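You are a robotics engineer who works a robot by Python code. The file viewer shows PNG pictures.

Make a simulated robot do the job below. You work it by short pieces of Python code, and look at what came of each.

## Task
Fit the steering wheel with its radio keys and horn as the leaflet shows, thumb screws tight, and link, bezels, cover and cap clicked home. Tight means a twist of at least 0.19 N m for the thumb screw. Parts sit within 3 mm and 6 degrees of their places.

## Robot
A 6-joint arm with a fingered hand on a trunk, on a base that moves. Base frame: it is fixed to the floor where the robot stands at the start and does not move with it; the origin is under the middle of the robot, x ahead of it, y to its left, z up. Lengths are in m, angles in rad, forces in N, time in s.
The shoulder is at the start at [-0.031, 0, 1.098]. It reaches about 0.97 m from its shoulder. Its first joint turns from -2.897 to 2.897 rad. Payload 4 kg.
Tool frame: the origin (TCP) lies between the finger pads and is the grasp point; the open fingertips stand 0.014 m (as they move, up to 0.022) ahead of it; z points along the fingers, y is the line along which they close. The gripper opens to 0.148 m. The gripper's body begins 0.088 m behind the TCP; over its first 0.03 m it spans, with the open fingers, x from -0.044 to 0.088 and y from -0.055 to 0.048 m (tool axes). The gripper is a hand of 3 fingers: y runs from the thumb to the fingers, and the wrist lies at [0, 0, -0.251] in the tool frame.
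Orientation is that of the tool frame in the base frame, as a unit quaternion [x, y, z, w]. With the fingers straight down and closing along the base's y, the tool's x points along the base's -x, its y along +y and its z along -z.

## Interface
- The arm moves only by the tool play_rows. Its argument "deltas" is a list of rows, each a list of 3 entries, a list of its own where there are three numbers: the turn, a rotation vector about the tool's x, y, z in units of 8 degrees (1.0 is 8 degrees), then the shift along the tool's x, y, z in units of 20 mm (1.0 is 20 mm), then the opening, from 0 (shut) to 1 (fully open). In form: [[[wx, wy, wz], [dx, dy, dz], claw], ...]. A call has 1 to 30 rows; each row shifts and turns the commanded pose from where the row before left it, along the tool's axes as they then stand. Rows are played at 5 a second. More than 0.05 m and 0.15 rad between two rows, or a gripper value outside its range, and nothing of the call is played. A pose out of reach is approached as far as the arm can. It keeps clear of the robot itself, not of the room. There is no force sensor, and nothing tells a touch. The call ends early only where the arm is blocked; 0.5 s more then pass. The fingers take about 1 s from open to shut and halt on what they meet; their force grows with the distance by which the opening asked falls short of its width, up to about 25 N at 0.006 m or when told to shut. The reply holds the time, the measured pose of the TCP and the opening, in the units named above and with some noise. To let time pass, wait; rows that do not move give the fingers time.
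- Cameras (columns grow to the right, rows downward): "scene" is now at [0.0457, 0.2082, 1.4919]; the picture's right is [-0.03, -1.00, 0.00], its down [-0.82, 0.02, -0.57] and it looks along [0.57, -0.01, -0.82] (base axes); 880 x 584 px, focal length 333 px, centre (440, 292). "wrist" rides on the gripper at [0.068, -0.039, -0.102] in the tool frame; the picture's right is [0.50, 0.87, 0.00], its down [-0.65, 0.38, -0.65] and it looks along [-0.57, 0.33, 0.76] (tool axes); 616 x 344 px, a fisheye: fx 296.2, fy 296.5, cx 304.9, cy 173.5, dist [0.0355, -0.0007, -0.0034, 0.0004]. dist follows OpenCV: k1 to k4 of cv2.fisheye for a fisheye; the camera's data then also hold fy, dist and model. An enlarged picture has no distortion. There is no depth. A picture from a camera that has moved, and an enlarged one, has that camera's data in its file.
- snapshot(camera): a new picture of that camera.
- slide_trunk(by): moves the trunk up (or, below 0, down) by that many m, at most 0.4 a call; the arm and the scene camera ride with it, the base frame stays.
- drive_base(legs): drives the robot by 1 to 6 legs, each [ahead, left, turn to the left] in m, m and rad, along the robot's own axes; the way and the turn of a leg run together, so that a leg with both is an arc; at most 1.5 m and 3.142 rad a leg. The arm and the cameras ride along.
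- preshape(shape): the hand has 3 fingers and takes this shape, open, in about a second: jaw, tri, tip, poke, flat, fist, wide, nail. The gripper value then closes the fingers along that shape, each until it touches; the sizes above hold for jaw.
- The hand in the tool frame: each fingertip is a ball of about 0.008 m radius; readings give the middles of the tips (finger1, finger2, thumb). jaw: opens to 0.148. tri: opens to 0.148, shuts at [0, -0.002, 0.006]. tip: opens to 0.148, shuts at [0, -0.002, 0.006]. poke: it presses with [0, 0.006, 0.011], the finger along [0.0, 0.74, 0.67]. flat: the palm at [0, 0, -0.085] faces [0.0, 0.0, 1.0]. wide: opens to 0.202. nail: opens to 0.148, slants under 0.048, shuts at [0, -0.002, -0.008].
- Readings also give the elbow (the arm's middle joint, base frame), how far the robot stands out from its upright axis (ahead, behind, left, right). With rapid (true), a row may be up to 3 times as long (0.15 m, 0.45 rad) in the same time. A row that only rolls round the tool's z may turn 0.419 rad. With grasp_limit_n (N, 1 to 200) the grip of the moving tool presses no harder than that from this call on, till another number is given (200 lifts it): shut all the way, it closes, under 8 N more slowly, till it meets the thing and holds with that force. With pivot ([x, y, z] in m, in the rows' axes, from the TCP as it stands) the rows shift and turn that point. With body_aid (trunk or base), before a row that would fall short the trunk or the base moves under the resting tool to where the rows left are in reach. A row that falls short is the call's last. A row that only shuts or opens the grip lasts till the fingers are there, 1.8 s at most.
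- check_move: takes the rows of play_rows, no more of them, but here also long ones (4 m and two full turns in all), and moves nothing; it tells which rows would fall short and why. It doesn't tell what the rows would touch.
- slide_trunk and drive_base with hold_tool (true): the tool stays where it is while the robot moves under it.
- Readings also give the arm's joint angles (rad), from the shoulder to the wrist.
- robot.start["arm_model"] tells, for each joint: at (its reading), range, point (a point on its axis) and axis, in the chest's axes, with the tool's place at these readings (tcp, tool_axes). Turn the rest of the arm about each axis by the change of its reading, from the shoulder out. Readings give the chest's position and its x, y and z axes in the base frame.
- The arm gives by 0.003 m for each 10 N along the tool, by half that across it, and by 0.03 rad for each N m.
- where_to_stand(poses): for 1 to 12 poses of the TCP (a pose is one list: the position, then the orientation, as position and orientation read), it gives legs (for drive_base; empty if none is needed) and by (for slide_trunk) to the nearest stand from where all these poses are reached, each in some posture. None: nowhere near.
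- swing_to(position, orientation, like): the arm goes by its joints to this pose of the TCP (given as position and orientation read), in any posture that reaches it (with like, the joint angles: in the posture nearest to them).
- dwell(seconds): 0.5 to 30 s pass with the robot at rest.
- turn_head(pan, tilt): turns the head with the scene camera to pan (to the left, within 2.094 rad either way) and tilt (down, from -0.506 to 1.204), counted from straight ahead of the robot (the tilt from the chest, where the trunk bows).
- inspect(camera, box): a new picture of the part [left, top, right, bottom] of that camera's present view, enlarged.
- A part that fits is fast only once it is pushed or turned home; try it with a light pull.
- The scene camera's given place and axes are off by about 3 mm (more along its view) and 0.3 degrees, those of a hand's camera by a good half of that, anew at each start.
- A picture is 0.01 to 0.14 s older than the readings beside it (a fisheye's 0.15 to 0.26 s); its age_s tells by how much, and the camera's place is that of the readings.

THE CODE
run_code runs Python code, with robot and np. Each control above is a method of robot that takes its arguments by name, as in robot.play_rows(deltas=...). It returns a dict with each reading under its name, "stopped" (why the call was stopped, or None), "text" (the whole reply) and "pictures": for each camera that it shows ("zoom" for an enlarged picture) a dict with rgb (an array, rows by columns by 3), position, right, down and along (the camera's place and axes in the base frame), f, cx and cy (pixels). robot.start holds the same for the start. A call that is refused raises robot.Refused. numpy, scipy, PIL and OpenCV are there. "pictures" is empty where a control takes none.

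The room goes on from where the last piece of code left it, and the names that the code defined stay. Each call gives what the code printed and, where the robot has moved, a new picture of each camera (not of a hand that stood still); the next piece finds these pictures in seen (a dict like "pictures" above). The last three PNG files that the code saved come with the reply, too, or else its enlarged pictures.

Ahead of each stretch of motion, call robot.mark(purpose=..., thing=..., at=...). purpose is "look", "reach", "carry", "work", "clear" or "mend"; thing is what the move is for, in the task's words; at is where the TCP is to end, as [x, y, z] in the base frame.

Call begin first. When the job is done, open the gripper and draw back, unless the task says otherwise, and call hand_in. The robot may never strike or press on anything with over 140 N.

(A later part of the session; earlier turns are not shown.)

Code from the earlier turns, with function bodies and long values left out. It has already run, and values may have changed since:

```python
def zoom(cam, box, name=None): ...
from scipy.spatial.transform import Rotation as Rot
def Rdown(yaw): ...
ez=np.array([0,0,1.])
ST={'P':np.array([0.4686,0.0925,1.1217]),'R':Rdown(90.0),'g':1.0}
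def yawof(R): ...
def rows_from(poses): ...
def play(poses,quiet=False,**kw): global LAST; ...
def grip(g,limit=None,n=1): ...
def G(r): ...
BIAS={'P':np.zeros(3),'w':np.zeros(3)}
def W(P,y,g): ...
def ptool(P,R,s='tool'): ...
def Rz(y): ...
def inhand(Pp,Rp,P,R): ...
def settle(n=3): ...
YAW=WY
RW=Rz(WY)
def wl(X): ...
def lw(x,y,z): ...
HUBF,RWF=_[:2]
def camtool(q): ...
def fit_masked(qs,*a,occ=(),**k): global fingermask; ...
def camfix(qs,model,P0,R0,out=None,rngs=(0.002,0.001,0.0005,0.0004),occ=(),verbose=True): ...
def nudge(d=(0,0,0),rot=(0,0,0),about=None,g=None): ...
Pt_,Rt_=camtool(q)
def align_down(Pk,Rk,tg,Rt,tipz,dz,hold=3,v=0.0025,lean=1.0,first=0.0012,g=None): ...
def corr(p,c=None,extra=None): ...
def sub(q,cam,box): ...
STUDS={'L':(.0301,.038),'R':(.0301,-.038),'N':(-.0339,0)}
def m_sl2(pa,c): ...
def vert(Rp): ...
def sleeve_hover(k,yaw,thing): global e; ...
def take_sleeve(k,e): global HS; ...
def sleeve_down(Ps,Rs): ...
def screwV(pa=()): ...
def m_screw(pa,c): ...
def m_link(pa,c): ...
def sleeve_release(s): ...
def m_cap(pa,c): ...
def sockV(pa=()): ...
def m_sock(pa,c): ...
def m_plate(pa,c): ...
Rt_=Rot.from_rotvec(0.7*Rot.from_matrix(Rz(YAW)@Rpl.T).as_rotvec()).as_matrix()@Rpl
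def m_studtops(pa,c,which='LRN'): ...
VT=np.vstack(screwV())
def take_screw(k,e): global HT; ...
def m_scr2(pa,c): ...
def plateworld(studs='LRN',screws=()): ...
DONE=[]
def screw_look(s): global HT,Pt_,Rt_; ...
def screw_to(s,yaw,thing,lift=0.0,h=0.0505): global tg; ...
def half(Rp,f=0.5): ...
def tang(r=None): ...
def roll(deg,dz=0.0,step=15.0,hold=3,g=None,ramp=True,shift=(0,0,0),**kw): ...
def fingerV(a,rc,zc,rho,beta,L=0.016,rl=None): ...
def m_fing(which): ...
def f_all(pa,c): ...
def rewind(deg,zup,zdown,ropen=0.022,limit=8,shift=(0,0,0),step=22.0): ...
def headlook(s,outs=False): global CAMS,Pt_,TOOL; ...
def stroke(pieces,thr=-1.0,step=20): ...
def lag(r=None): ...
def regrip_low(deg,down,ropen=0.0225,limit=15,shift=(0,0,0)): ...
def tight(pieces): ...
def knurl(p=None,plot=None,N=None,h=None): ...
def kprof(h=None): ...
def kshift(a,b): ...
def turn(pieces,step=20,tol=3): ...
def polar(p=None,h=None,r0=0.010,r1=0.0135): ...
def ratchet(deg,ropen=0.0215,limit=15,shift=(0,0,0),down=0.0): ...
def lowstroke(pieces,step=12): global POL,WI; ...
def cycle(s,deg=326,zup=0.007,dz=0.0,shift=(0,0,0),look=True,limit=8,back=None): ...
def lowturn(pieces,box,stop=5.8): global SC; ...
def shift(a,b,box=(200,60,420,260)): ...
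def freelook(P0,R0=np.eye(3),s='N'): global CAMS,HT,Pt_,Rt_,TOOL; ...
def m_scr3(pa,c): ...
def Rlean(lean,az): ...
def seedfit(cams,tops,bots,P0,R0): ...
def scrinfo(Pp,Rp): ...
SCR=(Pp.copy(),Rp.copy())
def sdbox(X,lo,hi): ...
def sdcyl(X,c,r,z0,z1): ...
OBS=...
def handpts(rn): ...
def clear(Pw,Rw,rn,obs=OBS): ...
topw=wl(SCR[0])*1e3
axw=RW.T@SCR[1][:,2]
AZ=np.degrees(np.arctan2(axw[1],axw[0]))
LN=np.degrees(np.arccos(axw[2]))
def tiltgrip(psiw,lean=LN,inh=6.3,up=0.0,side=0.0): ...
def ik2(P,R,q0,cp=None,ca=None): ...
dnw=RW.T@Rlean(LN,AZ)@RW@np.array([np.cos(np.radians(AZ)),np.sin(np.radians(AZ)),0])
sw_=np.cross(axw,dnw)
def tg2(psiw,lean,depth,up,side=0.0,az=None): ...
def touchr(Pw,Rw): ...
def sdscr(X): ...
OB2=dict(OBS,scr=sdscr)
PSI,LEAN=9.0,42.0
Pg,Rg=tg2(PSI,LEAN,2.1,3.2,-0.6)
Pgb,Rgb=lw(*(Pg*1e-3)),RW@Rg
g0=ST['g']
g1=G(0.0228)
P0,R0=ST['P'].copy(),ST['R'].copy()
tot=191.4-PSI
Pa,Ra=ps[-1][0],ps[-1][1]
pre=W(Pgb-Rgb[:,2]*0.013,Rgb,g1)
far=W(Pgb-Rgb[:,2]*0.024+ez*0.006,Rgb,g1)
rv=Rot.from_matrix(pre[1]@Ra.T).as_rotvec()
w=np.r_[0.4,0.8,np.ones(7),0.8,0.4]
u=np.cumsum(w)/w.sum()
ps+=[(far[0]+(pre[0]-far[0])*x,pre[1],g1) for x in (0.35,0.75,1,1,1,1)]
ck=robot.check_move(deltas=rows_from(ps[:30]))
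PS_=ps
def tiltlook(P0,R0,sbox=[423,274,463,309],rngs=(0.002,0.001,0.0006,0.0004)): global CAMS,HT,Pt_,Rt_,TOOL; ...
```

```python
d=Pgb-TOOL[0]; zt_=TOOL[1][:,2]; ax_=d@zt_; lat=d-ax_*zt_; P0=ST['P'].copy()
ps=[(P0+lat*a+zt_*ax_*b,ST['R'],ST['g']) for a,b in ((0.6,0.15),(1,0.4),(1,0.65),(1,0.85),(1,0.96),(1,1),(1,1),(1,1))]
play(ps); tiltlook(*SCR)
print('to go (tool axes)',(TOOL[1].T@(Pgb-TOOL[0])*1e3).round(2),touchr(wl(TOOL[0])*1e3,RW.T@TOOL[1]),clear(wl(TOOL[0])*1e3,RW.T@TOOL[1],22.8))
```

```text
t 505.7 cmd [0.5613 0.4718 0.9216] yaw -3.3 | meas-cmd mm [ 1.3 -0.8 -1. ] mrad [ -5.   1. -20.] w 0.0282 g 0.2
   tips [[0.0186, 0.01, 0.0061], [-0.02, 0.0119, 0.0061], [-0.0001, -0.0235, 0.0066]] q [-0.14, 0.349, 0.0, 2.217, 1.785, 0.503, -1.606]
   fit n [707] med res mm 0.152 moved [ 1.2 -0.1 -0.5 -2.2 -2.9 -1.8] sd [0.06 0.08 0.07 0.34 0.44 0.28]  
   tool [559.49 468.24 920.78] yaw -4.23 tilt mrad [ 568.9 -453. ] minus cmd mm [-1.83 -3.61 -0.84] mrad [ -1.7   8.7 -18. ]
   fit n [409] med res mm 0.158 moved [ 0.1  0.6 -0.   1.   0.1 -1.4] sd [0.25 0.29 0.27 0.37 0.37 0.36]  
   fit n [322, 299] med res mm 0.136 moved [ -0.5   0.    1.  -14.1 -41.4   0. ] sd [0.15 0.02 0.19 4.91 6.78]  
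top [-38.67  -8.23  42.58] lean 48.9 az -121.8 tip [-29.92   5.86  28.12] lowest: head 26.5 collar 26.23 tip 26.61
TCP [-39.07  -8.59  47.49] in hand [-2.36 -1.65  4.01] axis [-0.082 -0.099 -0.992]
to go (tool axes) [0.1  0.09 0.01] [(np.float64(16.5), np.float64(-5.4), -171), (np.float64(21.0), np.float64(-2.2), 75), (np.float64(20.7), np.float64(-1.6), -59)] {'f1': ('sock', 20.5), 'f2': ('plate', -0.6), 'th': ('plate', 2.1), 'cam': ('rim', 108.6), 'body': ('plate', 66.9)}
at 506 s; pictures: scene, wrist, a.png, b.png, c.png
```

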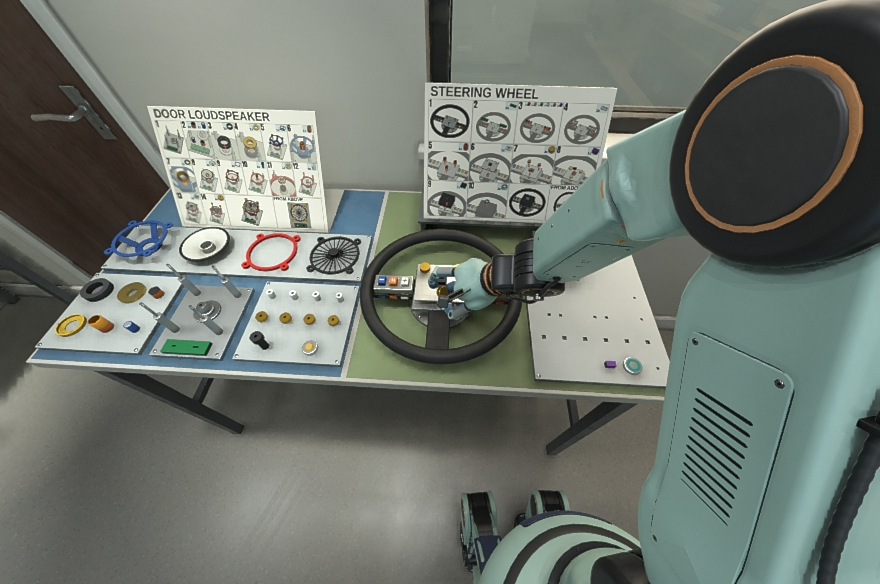

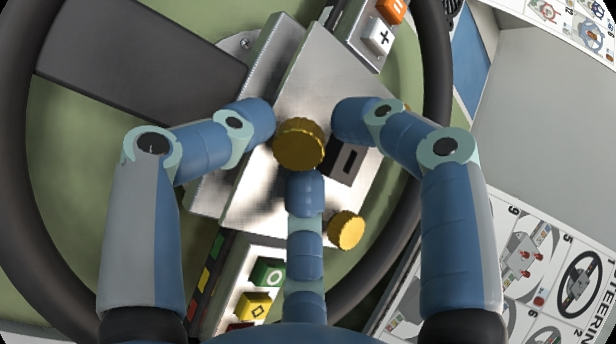

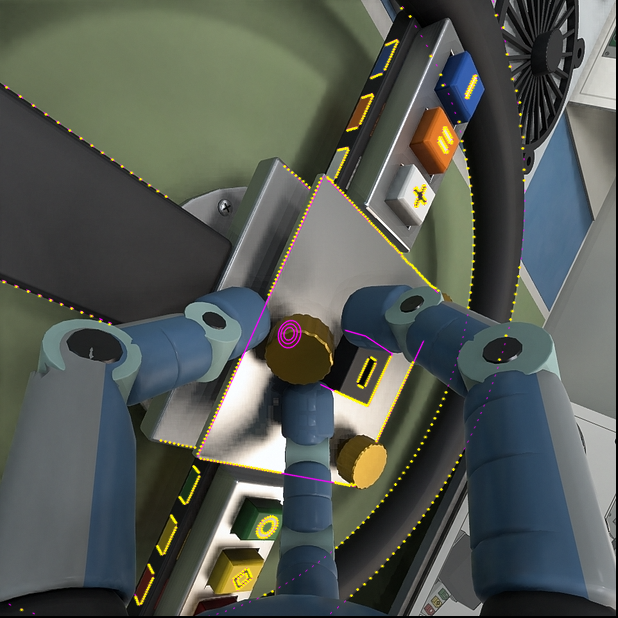

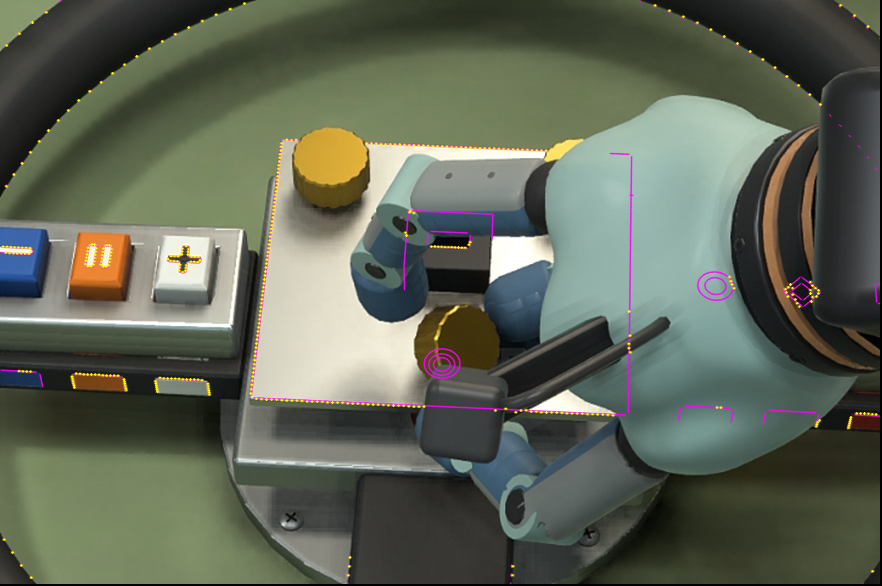

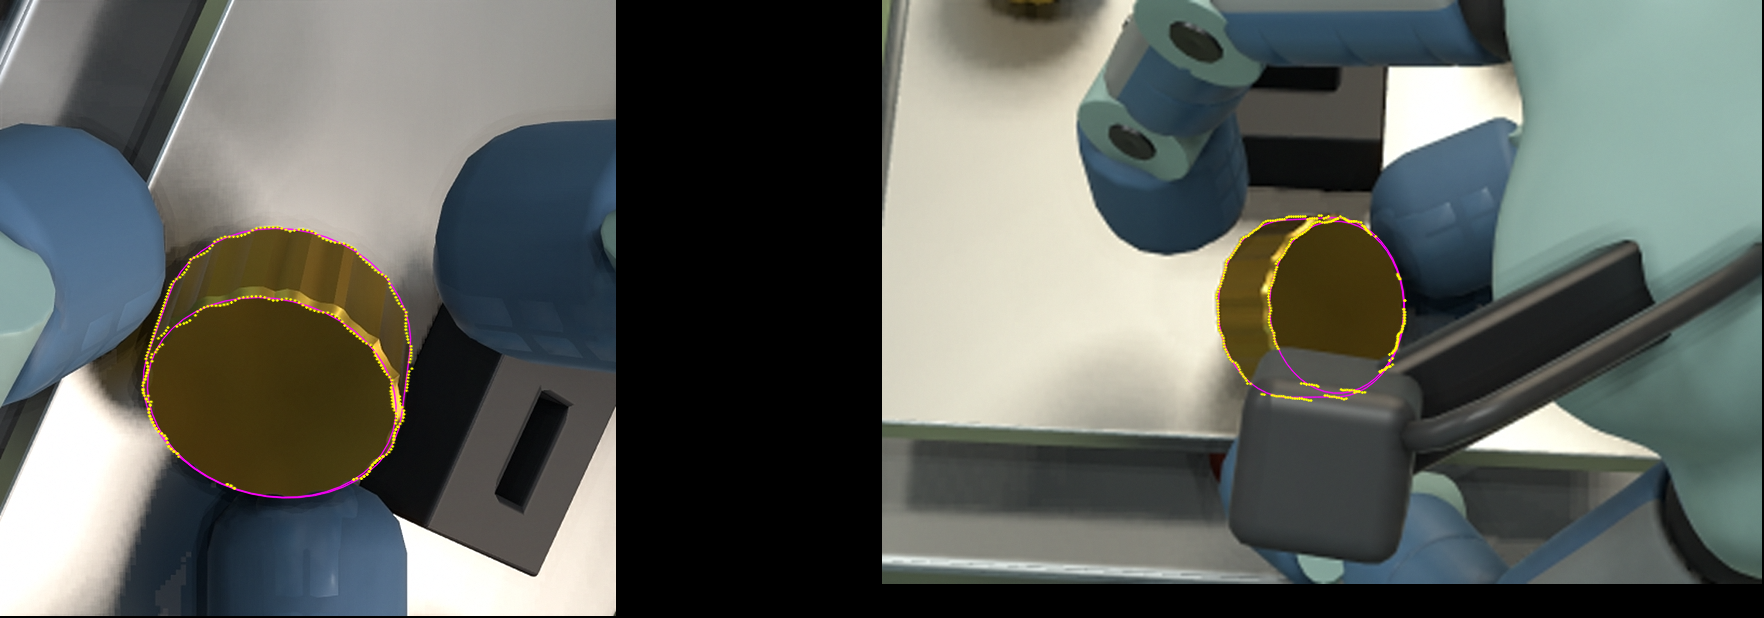

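```python
grip(0,limit=6); play(settle(1),quiet=True)
P,R=TOOL; tiltlook(P+R@[0,0,0.0056],R@np.diag([1,-1,-1.]),rngs=(0.003,0.002,0.001,0.0006,0.0004))
```

```text
t 506.6 cmd [0.5613 0.4718 0.9216] yaw -3.3 | meas-cmd mm [ 1.3 -0.7 -1. ] mrad [ -5.   1. -20.] w 0.0194 g 0
   tips [[0.0143, 0.0076, 0.006], [-0.016, 0.0095, 0.0067], [-0.0005, -0.019, 0.0066]] q [-0.14, 0.349, 0.0, 2.217, 1.785, 0.503, -1.606]
   fit n [676] med res mm 0.146 moved [ 1.3 -0.1 -0.6 -2.2 -2.7 -1.6] sd [0.06 0.08 0.07 0.34 0.44 0.27]  
   tool [559.42 468.2  920.71] yaw -4.25 tilt mrad [ 568.6 -453.4] minus cmd mm [-1.89 -3.64 -0.9 ] mrad [ -1.8   8.6 -18.4]
   fit n [377] med res mm 0.147 moved [-0.1  0.5  0.4  0.1  0.  -0.4] sd [0.23 0.29 0.25 0.34 0.37 0.34]  
   fit n [213, 224] med res mm 0.126 moved [ -1.6  -2.1  -0.3  68.5 -57.8   0. ] sd [0.17 0.02 0.22 5.39 8.22]  
top [-38.65  -7.57  42.98] lean 46.7 az -120.2 tip [-30.58   6.28  27.91] lowest: head 26.91 collar 26.4 tip 26.45
TCP [-39.13  -8.63  47.42] in hand [-1.56 -1.38  4.09] axis [-0.067 -0.06  -0.996]
at 509 s; pictures: scene, wrist, a.png, b.png, c.png
```

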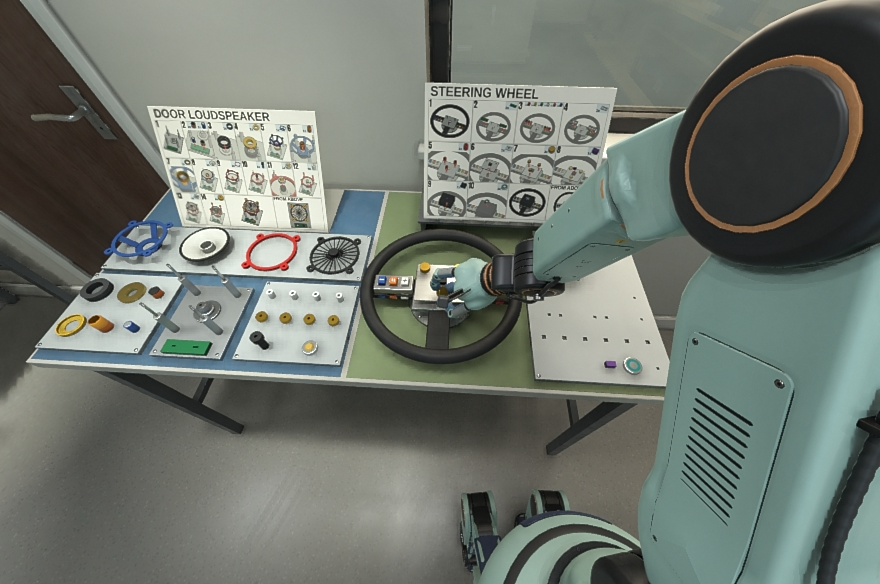

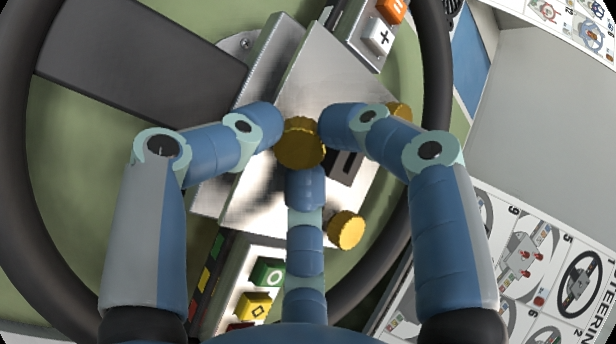

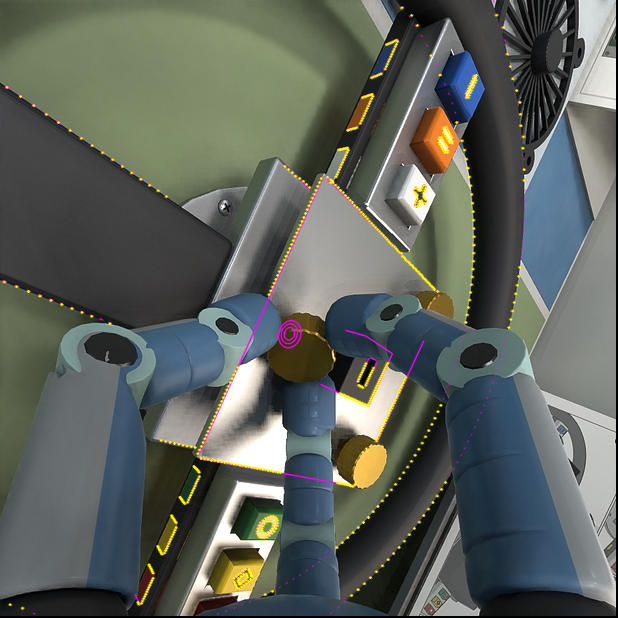

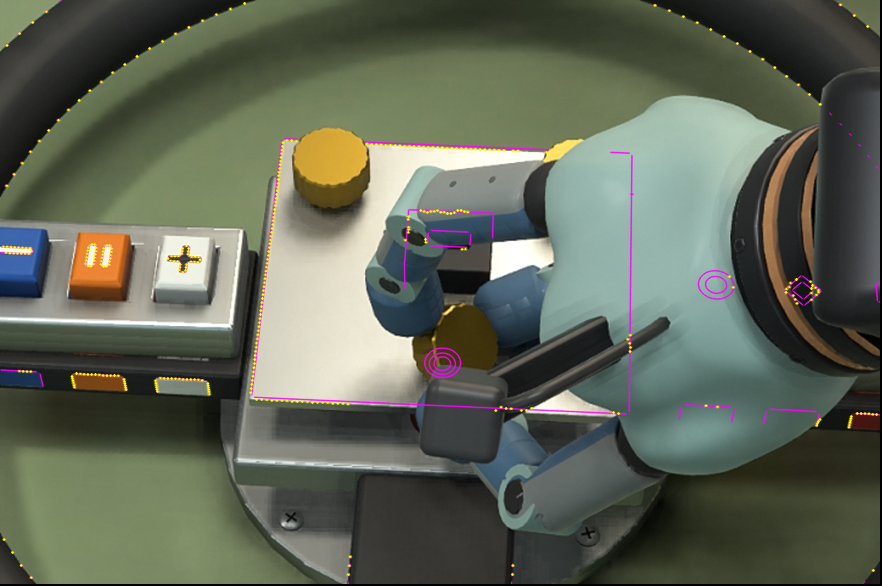

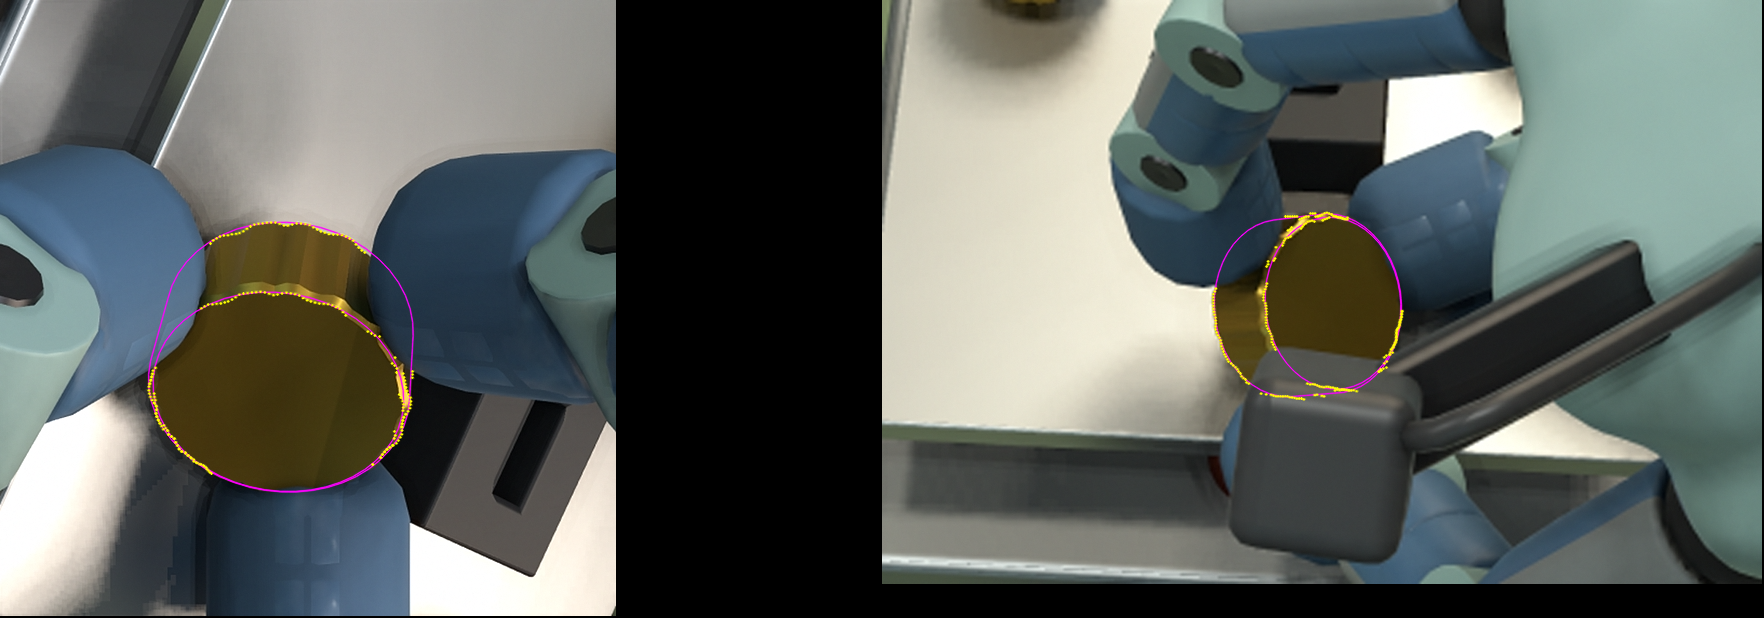

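```python
HT0=(HT[0].copy(),HT[1].copy()); P,R=TOOL
rv=np.cross(Rt_[:,2],ez); rv*=np.arcsin(np.linalg.norm(rv))/np.linalg.norm(rv); Rup=Rot.from_rotvec(rv).as_matrix()@R
def handat(top,dyaw,H=None):
    H=H or HT; Rn=Rz(dyaw)@Rup; return lw(*top)-Rn@H[0],Rn
for dy in range(-40,41,10):
    Pn,Rn=handat((-0.0339,0,0.0448),dy); print(dy,round(yawof(Rn)-YAW,1),{k:v for k,v in clear(wl(Pn)*1e3,RW.T@Rn,17.8).items() if k in('f1','f2','th')})
```

```text
-40 -31.9 {'f1': ('sock', -5.0), 'f2': ('plate', 5.6), 'th': ('plate', 6.3)}
-30 -21.9 {'f1': ('sock', -2.5), 'f2': ('plate', 5.6), 'th': ('plate', 6.4)}
-20 -11.9 {'f1': ('sock', 1.4), 'f2': ('plate', 5.6), 'th': ('plate', 6.7)}
-10 -1.9 {'f1': ('plate', 3.2), 'f2': ('plate', 5.6), 'th': ('plate', 6.8)}
0 8.1 {'f1': ('plate', 3.2), 'f2': ('sock', 2.9), 'th': ('plate', 6.8)}
10 18.1 {'f1': ('plate', 3.2), 'f2': ('sock', 0.0), 'th': ('plate', 6.7)}
20 28.1 {'f1': ('plate', 3.2), 'f2': ('sock', -1.7), 'th': ('plate', 6.5)}
30 38.1 {'f1': ('plate', 3.2), 'f2': ('sock', -2.7), 'th': ('plate', 6.3)}
40 48.1 {'f1': ('plate', 3.2), 'f2': ('sock', -3.2), 'th': ('plate', 6.2)}
at 509 s; pictures: none, as the robot has not moved
```

```python
BIAS['P']=np.array([-0.0008,-0.0026,0.0]); BIAS['w']=np.array([0,0,-0.012])
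Pn,Rn=handat((-0.0339,0,0.0515),11); robot.mark(purpose='mend',thing='third thumb screw',at=handat((-0.0339,0,0.0448),11)[0].tolist())
P0,R0=ST['P'].copy(),ST['R'].copy(); fin=W(Pn,Rn,0)
ps=[(P0+ez*z,R0,0) for z in (0.002,0.006)]
rv=Rot.from_matrix(fin[1]@R0.T).as_rotvec(); w=np.r_[0.3,0.7,np.ones(9),0.7,0.3]; u=np.cumsum(w)/w.sum(); A=P0+ez*0.012; B=fin[0]+ez*0.005
ps+=[(A+(B-A)*x-ez*0.002*(i==0),Rot.from_rotvec(rv*x).as_matrix()@R0,0) for i,x in enumerate(u)]
ps+=[(fin[0]+ez*z,fin[1],0) for z in (0.003,0.001,0,0,0,0)]
print([min(v[1] for v in clear(wl(p[0]+BIAS['P'])*1e3,RW.T@p[1],17.8).values()) for p in ps])
print([round(wl(p[0]+BIAS['P']+p[1]@(HT[0]+HT[1]@[0,0,-0.022]))[2]*1e3,1) for p in ps])
ck=robot.check_move(deltas=rows_from(ps)); print(ck['text'])
if 'every row' in ck['text']:
    play(ps,grasp_limit_n=8); freelook(lw(-0.0339,0,0.0515))
```

```text
[1.4, 5.0, 7.3, 8.3, 8.2, 8.0, 7.9, 7.8, 7.7, 7.7, 7.7, 7.8, 7.9, 8.0, 8.0, 6.4, 4.8, 4.1, 4.1, 4.1, 4.1]
[np.float64(30.9), np.float64(34.9), np.float64(38.5), np.float64(39.7), np.float64(38.6), np.float64(37.6), np.float64(36.7), np.float64(36.0), np.float64(35.4), np.float64(34.9), np.float64(34.6), np.float64(34.4), np.float64(34.4), np.float64(34.5), np.float64(34.5), np.float64(32.5), np.float64(30.5), np.float64(29.5), np.float64(29.5), np.float64(29.5), np.float64(29.5)]
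every row is in reach
fingertips at the last pose, as now bent (base frame): [[0.572, 0.495, 0.921], [0.58, 0.466, 0.922], [0.549, 0.475, 0.924]]
t 513.6 cmd [0.5673 0.4811 0.9287] yaw 14.9 | meas-cmd mm [ 1.1 -1.1 -0.2] mrad [ -1.  -2. -18.] w 0.0193 g 0
   tips [[0.0143, 0.0076, 0.006], [-0.0146, 0.0089, 0.0063], [-0.0004, -0.0176, 0.006]] q [-0.429, 0.508, 0.0, 1.625, -0.152, 0.942, 0.276]
   tool [566.3  478.55 929.08] yaw 14.01 tilt mrad [-79.2  42.4] minus cmd mm [-0.98 -2.58  0.39] mrad [ -0.2   0.8 -16.1]
   fit n [143, 89] med res mm 0.122 moved [  0.4   0.1  -0.2 -23.9  23.    0. ] sd [0.07 0.07 0.12 7.91 9.67]  
P [565.74 476.49 924.64] yaw -0.02  z-axis lean (along ex,ey) deg [1.19 1.48] head [-33.55   0.16  51.34] tip [-34.01  -0.4   29.36] TCP [-33.16   2.26  55.78] in hand [-1.56 -0.78  4.61]
at 514 s; pictures: scene, wrist, c.png
```

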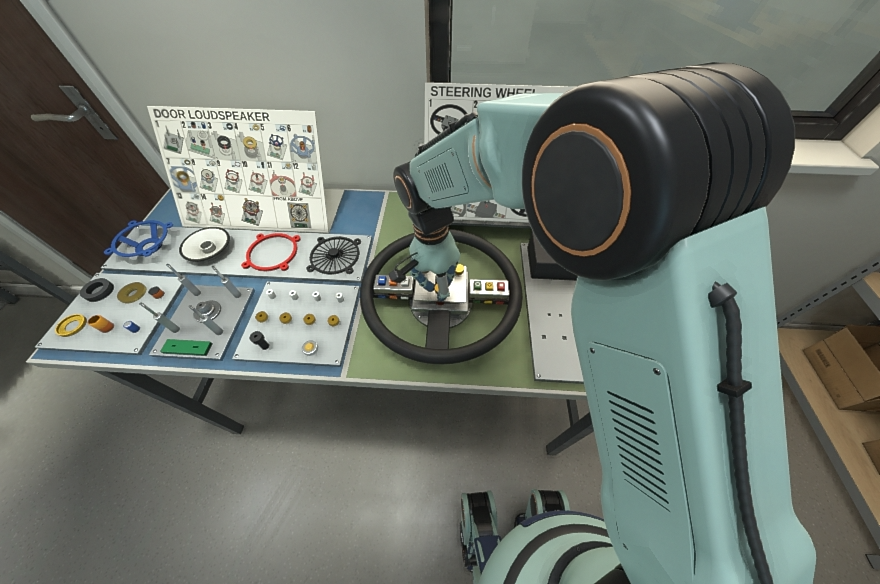

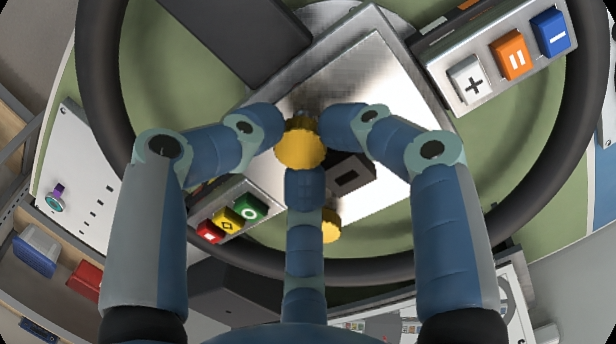

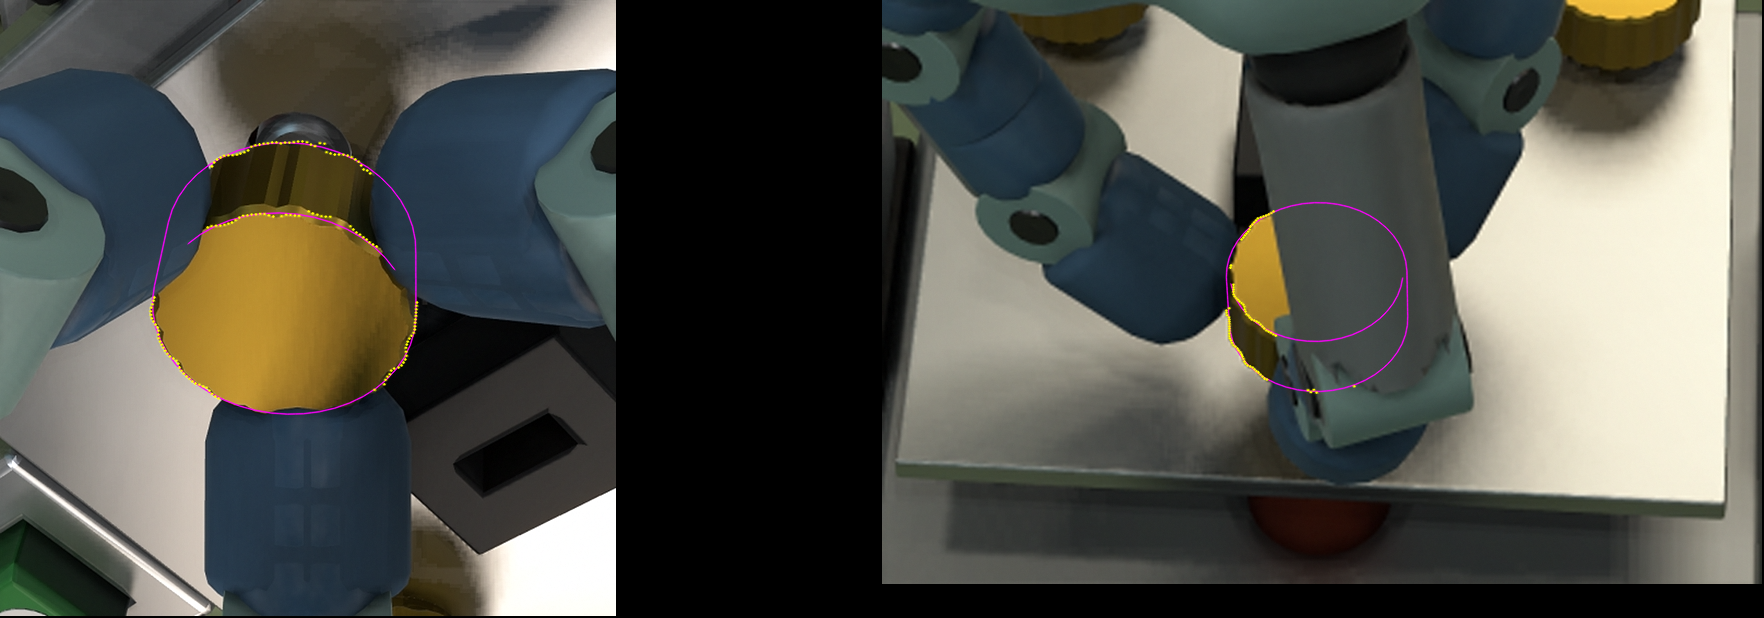

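```python
tg=lw(*STUDS['N'],0.0418)
align_down(Pt_,Rt_,tg,vert(Rt_),-0.022,0.003,lean=0.7,first=0.0012)
freelook(lw(-0.0339,0,0.0485))
```

```text
t 514.7 cmd [0.567  0.4811 0.9258] yaw 15.0 | meas-cmd mm [ 0.5 -1.2 -0.3] mrad [ -3.  -5. -17.] w 0.0193 g 0
   tips [[0.0137, 0.008, 0.0046], [-0.0146, 0.0089, 0.0063], [-0.0004, -0.0176, 0.006]] q [-0.426, 0.499, 0.0, 1.653, -0.145, 0.901, 0.272]
   tool [565.29 479.01 925.81] yaw 14.04 tilt mrad [-61.6  28.6] minus cmd mm [-1.71 -2.08  0.02] mrad [  1.    3.3 -16.3]
   fit n [140, 99] med res mm 0.126 moved [ -0.6   0.8  -0.4 -18.4  21.1   0. ] sd [0.06 0.06 0.11 6.78 9.08]  
P [564.8  477.11 921.38] yaw -0.01  z-axis lean (along ex,ey) deg [1.11 1.15] head [-34.54   0.7   48.09] tip [-34.97   0.26  26.1 ] TCP [-34.21   2.64  52.52] in hand [-1.49 -0.75  4.55]
at 515 s; pictures: scene, wrist, c.png
```

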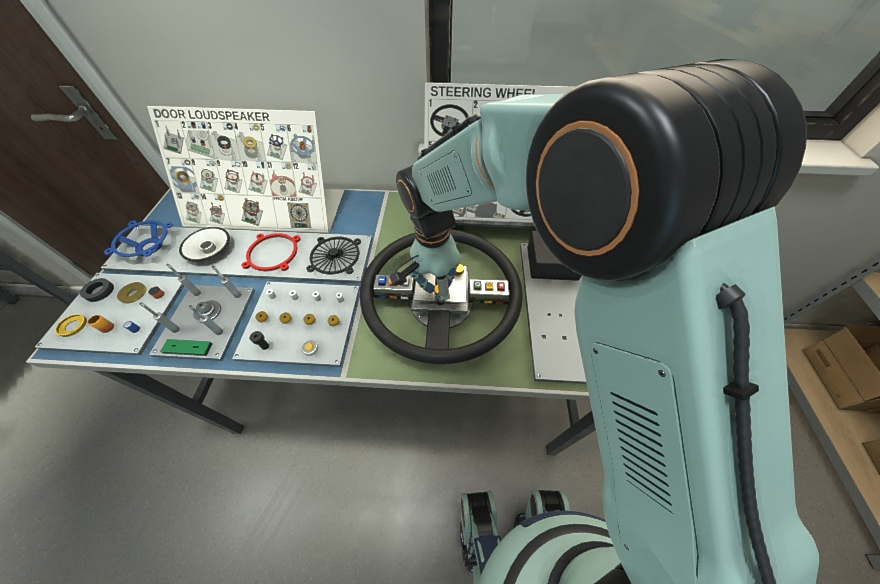

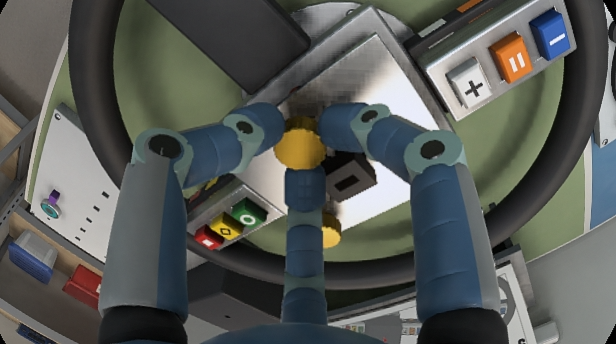

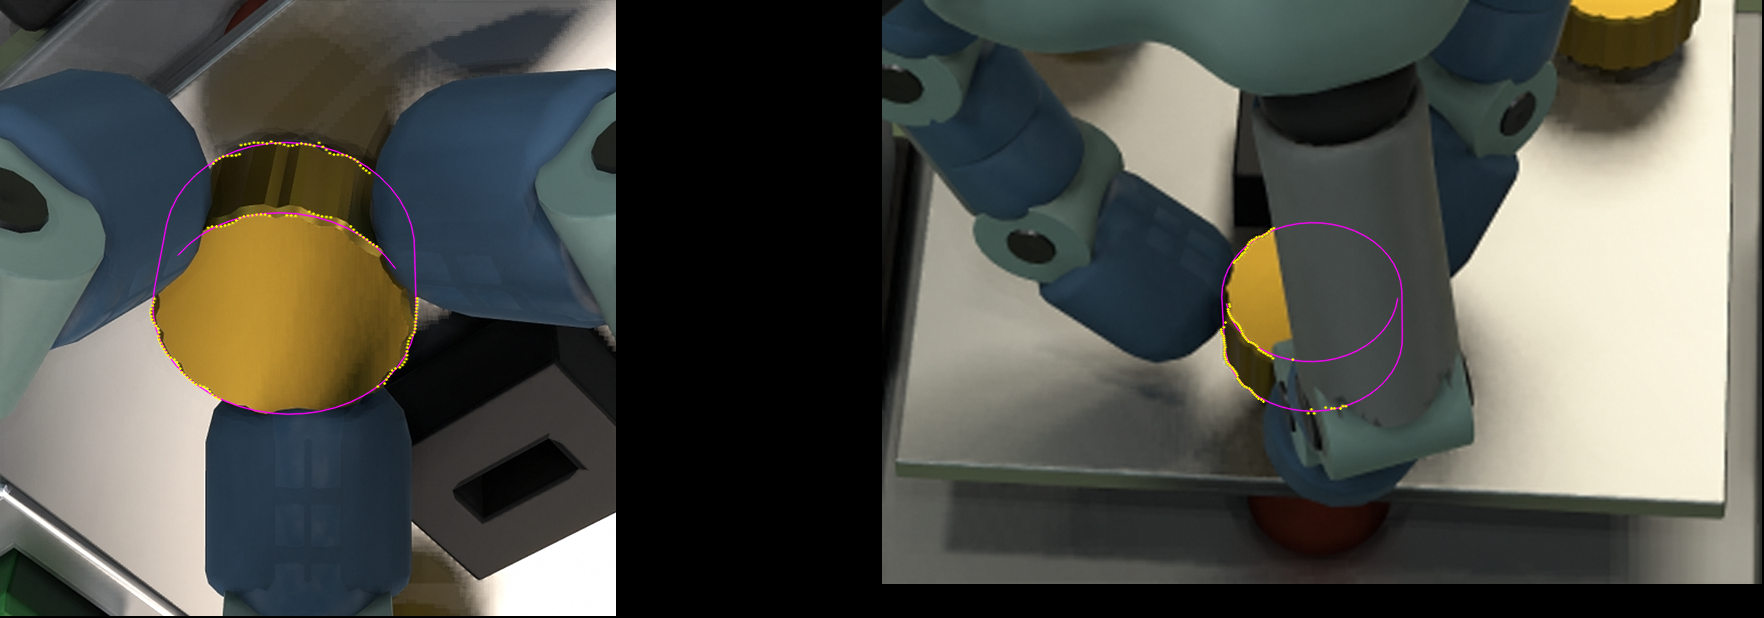

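```python
s_=(0.00095,-0.0005)
play([nudge((*s_,0.0001)),nudge((*s_,0.0)),nudge((*s_,-0.0008)),nudge((*s_,-0.002)),nudge((*s_,-0.0032)),nudge((*s_,-0.0039))]+[nudge((*s_,-0.0039))]*2)
freelook(lw(-0.0339,0,0.0452))
```

```text
t 516.6 cmd [0.5679 0.4805 0.9219] yaw 15.0 | meas-cmd mm [ 0.5 -1.3  0.7] mrad [ -2.  -1. -20.] w 0.0184 g 0
   tips [[0.0136, 0.0062, 0.006], [-0.0146, 0.0089, 0.0063], [-0.0004, -0.0176, 0.006]] q [-0.424, 0.504, 0.0, 1.651, -0.145, 0.897, 0.269]
   tool [565.95 478.21 923.09] yaw 14.00 tilt mrad [-62.3  26.3] minus cmd mm [-1.96 -2.29  1.2 ] mrad [  0.3   0.9 -16.9]
   fit n [140, 96] med res mm 0.120 moved [ -0.2   0.    0.2 -30.5  43.6   0. ] sd [0.07 0.07 0.11 8.06 9.35]  
P [565.18 476.37 918.67] yaw -0.04  z-axis lean (along ex,ey) deg [2.34 1.95] head [-34.1   -0.    45.38] tip [-35.    -0.75  23.41] TCP [-33.49   1.9   49.8 ] in hand [-1.36 -1.01  4.55]
at 517 s; pictures: scene, wrist, c.png
```

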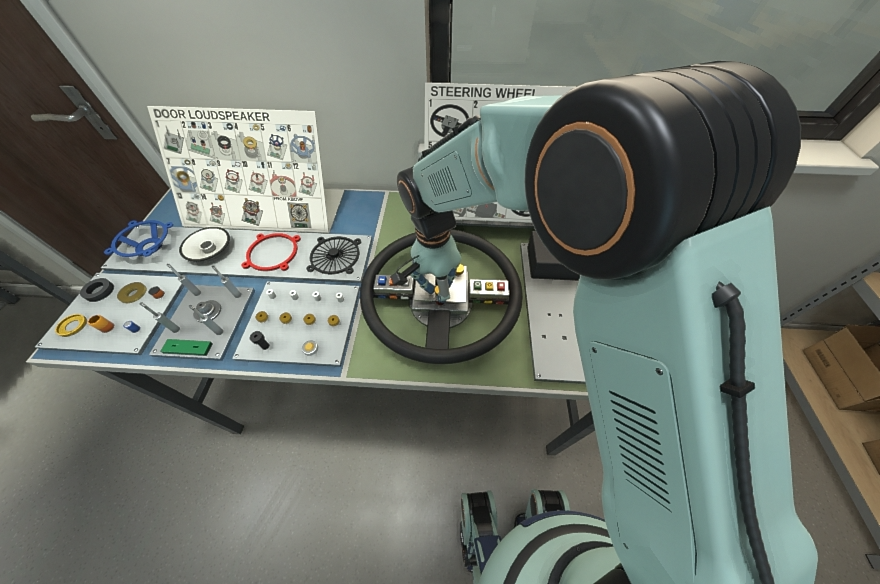

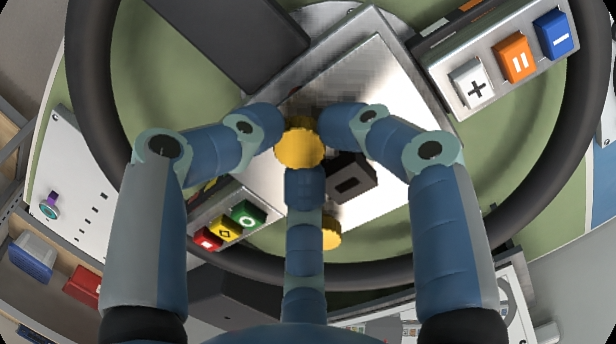

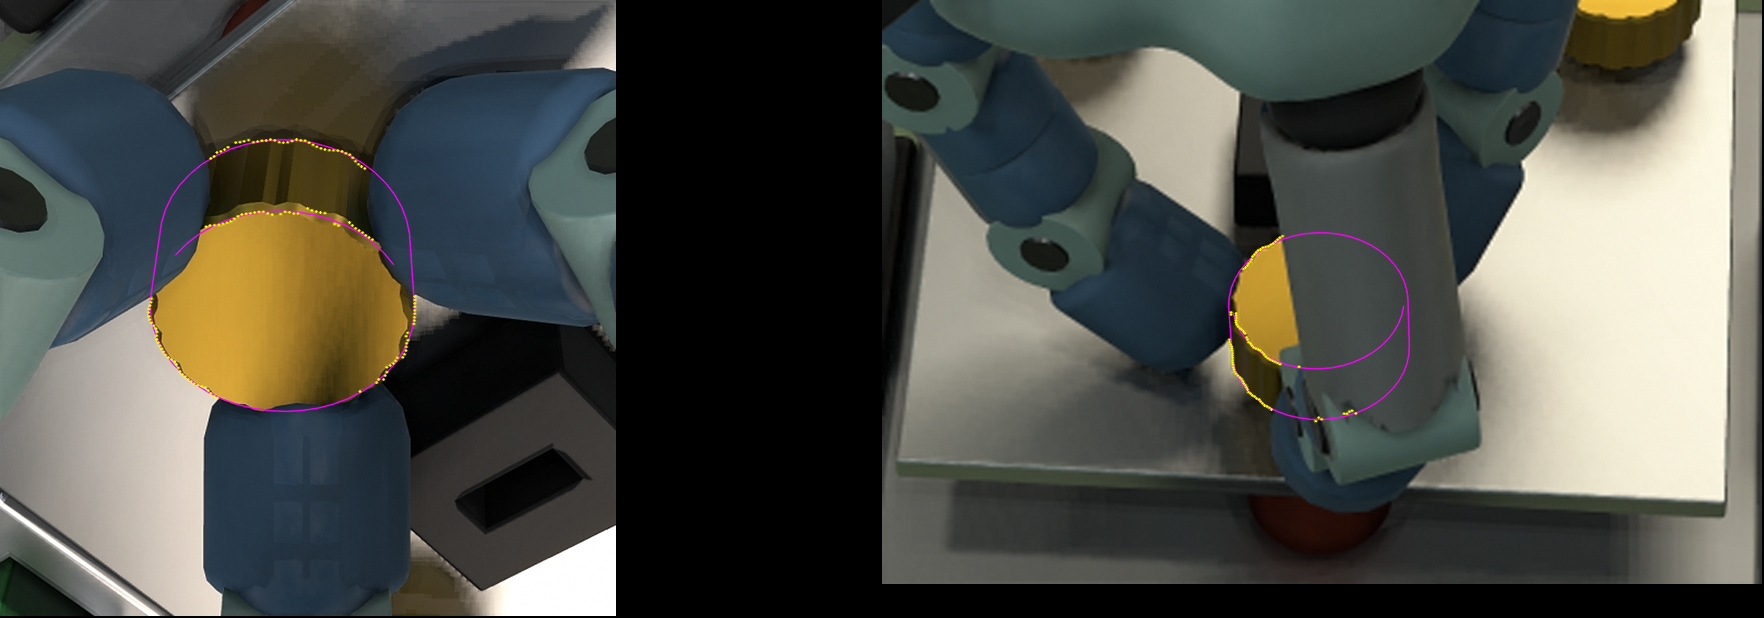

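```python
robot.mark(purpose='work',thing='third thumb screw',at=ST['P'].tolist())
A=lw(*STUDS['N'],0.04)+(ST['P']-TOOL[0])*[1,1,0]
ps=[nudge((0,0,0.0003*u),rot=(0,0,-36*u),about=A) for u in (0.12,0.32,0.54,0.76,0.92,1,1,1)]
play(ps); freelook(lw(-0.0339,0,0.045)); print(tang())
```

```text
t 518.5 cmd [0.5689 0.4798 0.9222] yaw -21.0 | meas-cmd mm [-0.2 -1.5  0.5] mrad [ -3.   1. -15.] w 0.0183 g 0
   tips [[0.0142, 0.0083, 0.0057], [-0.0146, 0.0089, 0.0063], [-0.0004, -0.0176, 0.006]] q [-0.405, 0.517, 0.0, 1.627, -0.093, 0.927, 0.841]
   tool [567.66 477.56 922.79] yaw -21.82 tilt mrad [-36.1  59.8] minus cmd mm [-1.23 -2.25  0.6 ] mrad [ -0.2   2.7 -13.6]
   fit n [137, 185] med res mm 0.130 moved [ 0.2 -0.4 -0.1 26.5 15.2  0. ] sd [0.05 0.04 0.06 5.22 6.38]  
P [565.62 475.96 918.16] yaw 0.01  z-axis lean (along ex,ey) deg [ 1.   -1.44] head [-33.62  -0.37  44.87] tip [-34.     0.18  22.88] TCP [-31.73   1.4   49.5 ] in hand [-1.98 -1.1   4.8 ]
(array([ 0.1, -0.4, -0.4]), array([16.4, 17.1, 17.6]))
at 519 s; pictures: scene, wrist, c.png
```

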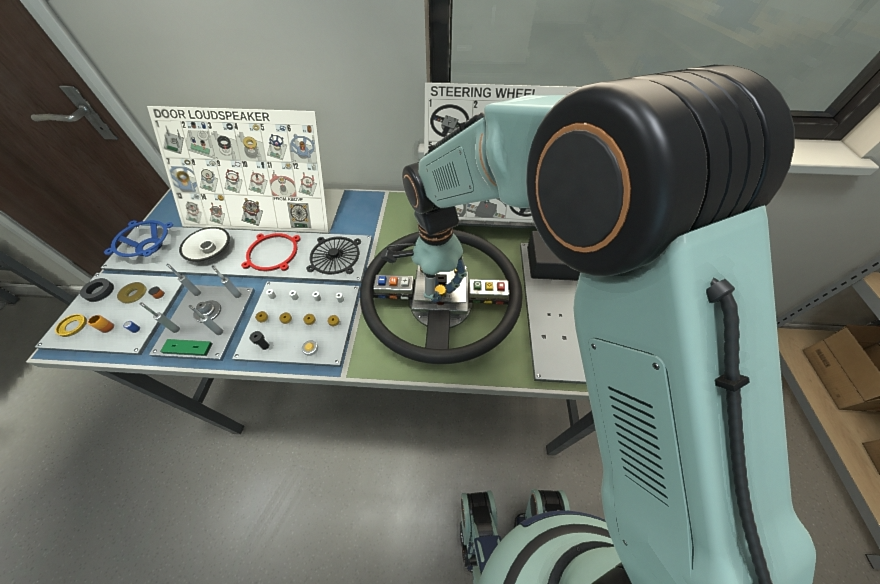

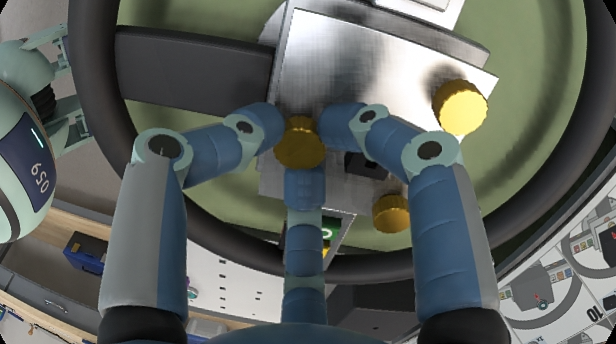

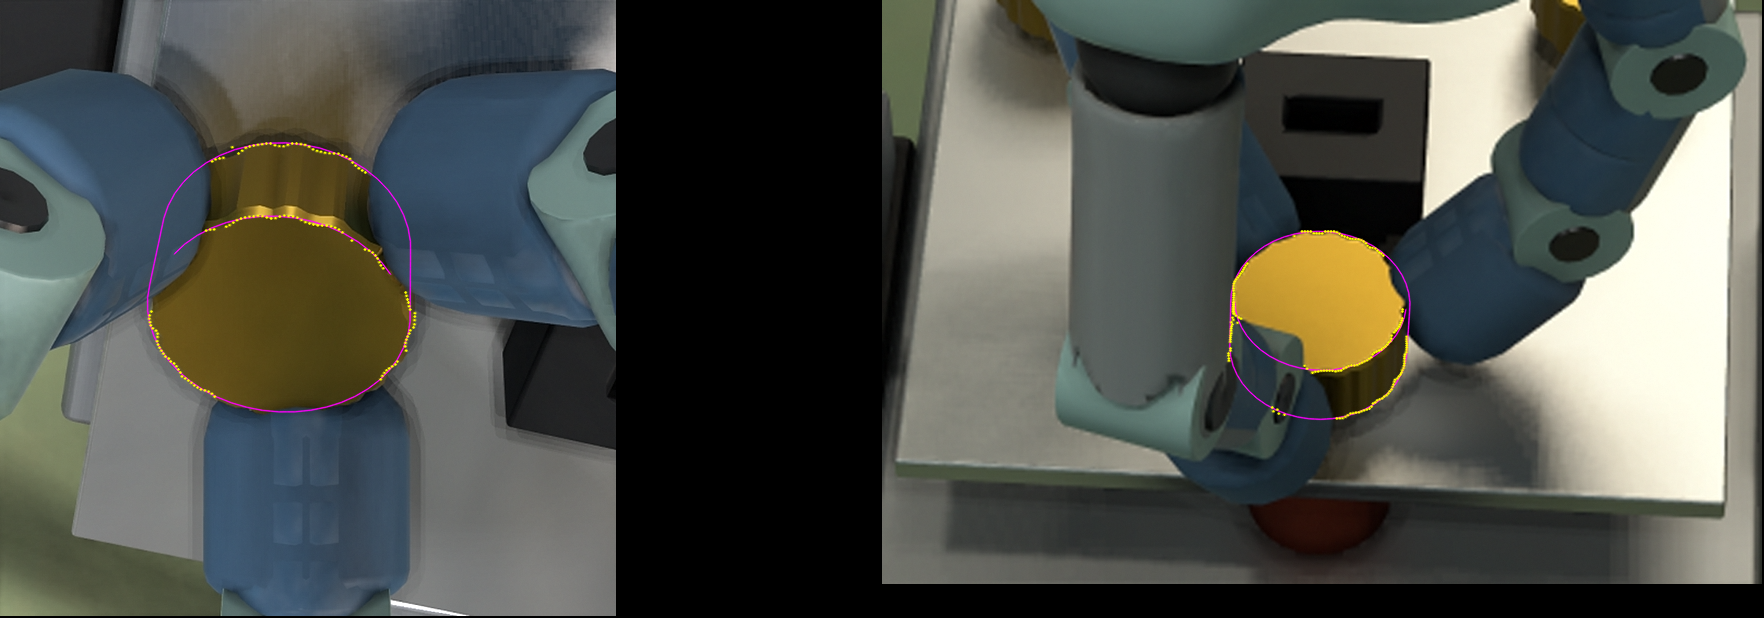

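```python
BIAS['P']=np.array([-0.0011,-0.0023,0.0001]); BIAS['w']=np.array([0,0.0025,-0.014]); g=G(0.0213)
P0,R0=ST['P'].copy(),ST['R'].copy(); fin=W(lw(*STUDS['N'],0.0533),-17.0,g); rv=Rot.from_matrix(fin[1]@R0.T).as_rotvec()
play([(P0,R0,g)],quiet=True,grasp_limit_n=25)
play([(P0+(fin[0]-P0)*u,Rot.from_rotvec(rv*u).as_matrix()@R0,g) for u in (0.3,0.7,1,1,1,1)])
freelook(lw(-0.0339,0,0.045))
```

```text
t 521.0 cmd [0.5665 0.4787 0.9265] yaw -16.2 | meas-cmd mm [ 0.4 -2.4 -0.4] mrad [ -2.  -2. -14.] w 0.0252 g 0.18
   tips [[0.0185, 0.011, 0.0061], [-0.0188, 0.0095, 0.0062], [-0.0002, -0.0206, 0.0054]] q [-0.4, 0.466, 0.0, 1.705, -0.086, 0.826, 0.749]
   tool [565.86 476.57 926.79] yaw -17.00 tilt mrad [1.7 1.9] minus cmd mm [-0.62 -2.09  0.3 ] mrad [  1.7   4.4 -14. ]
   fit n [256, 149] med res mm 0.143 moved [  0.3  -0.1  -0.3 -43.6 -19.7   0. ] sd [0.04 0.04 0.08 5.84 5.71]  
P [565.71 476.24 918.03] yaw 0.02  z-axis lean (along ex,ey) deg [-1.34  2.39] head [-33.56  -0.08  44.74] tip [-33.04  -1.    22.76] TCP [-33.44   0.25  53.5 ] in hand [-0.36 -0.03  8.76]
at 521 s; pictures: scene, wrist, c.png
```

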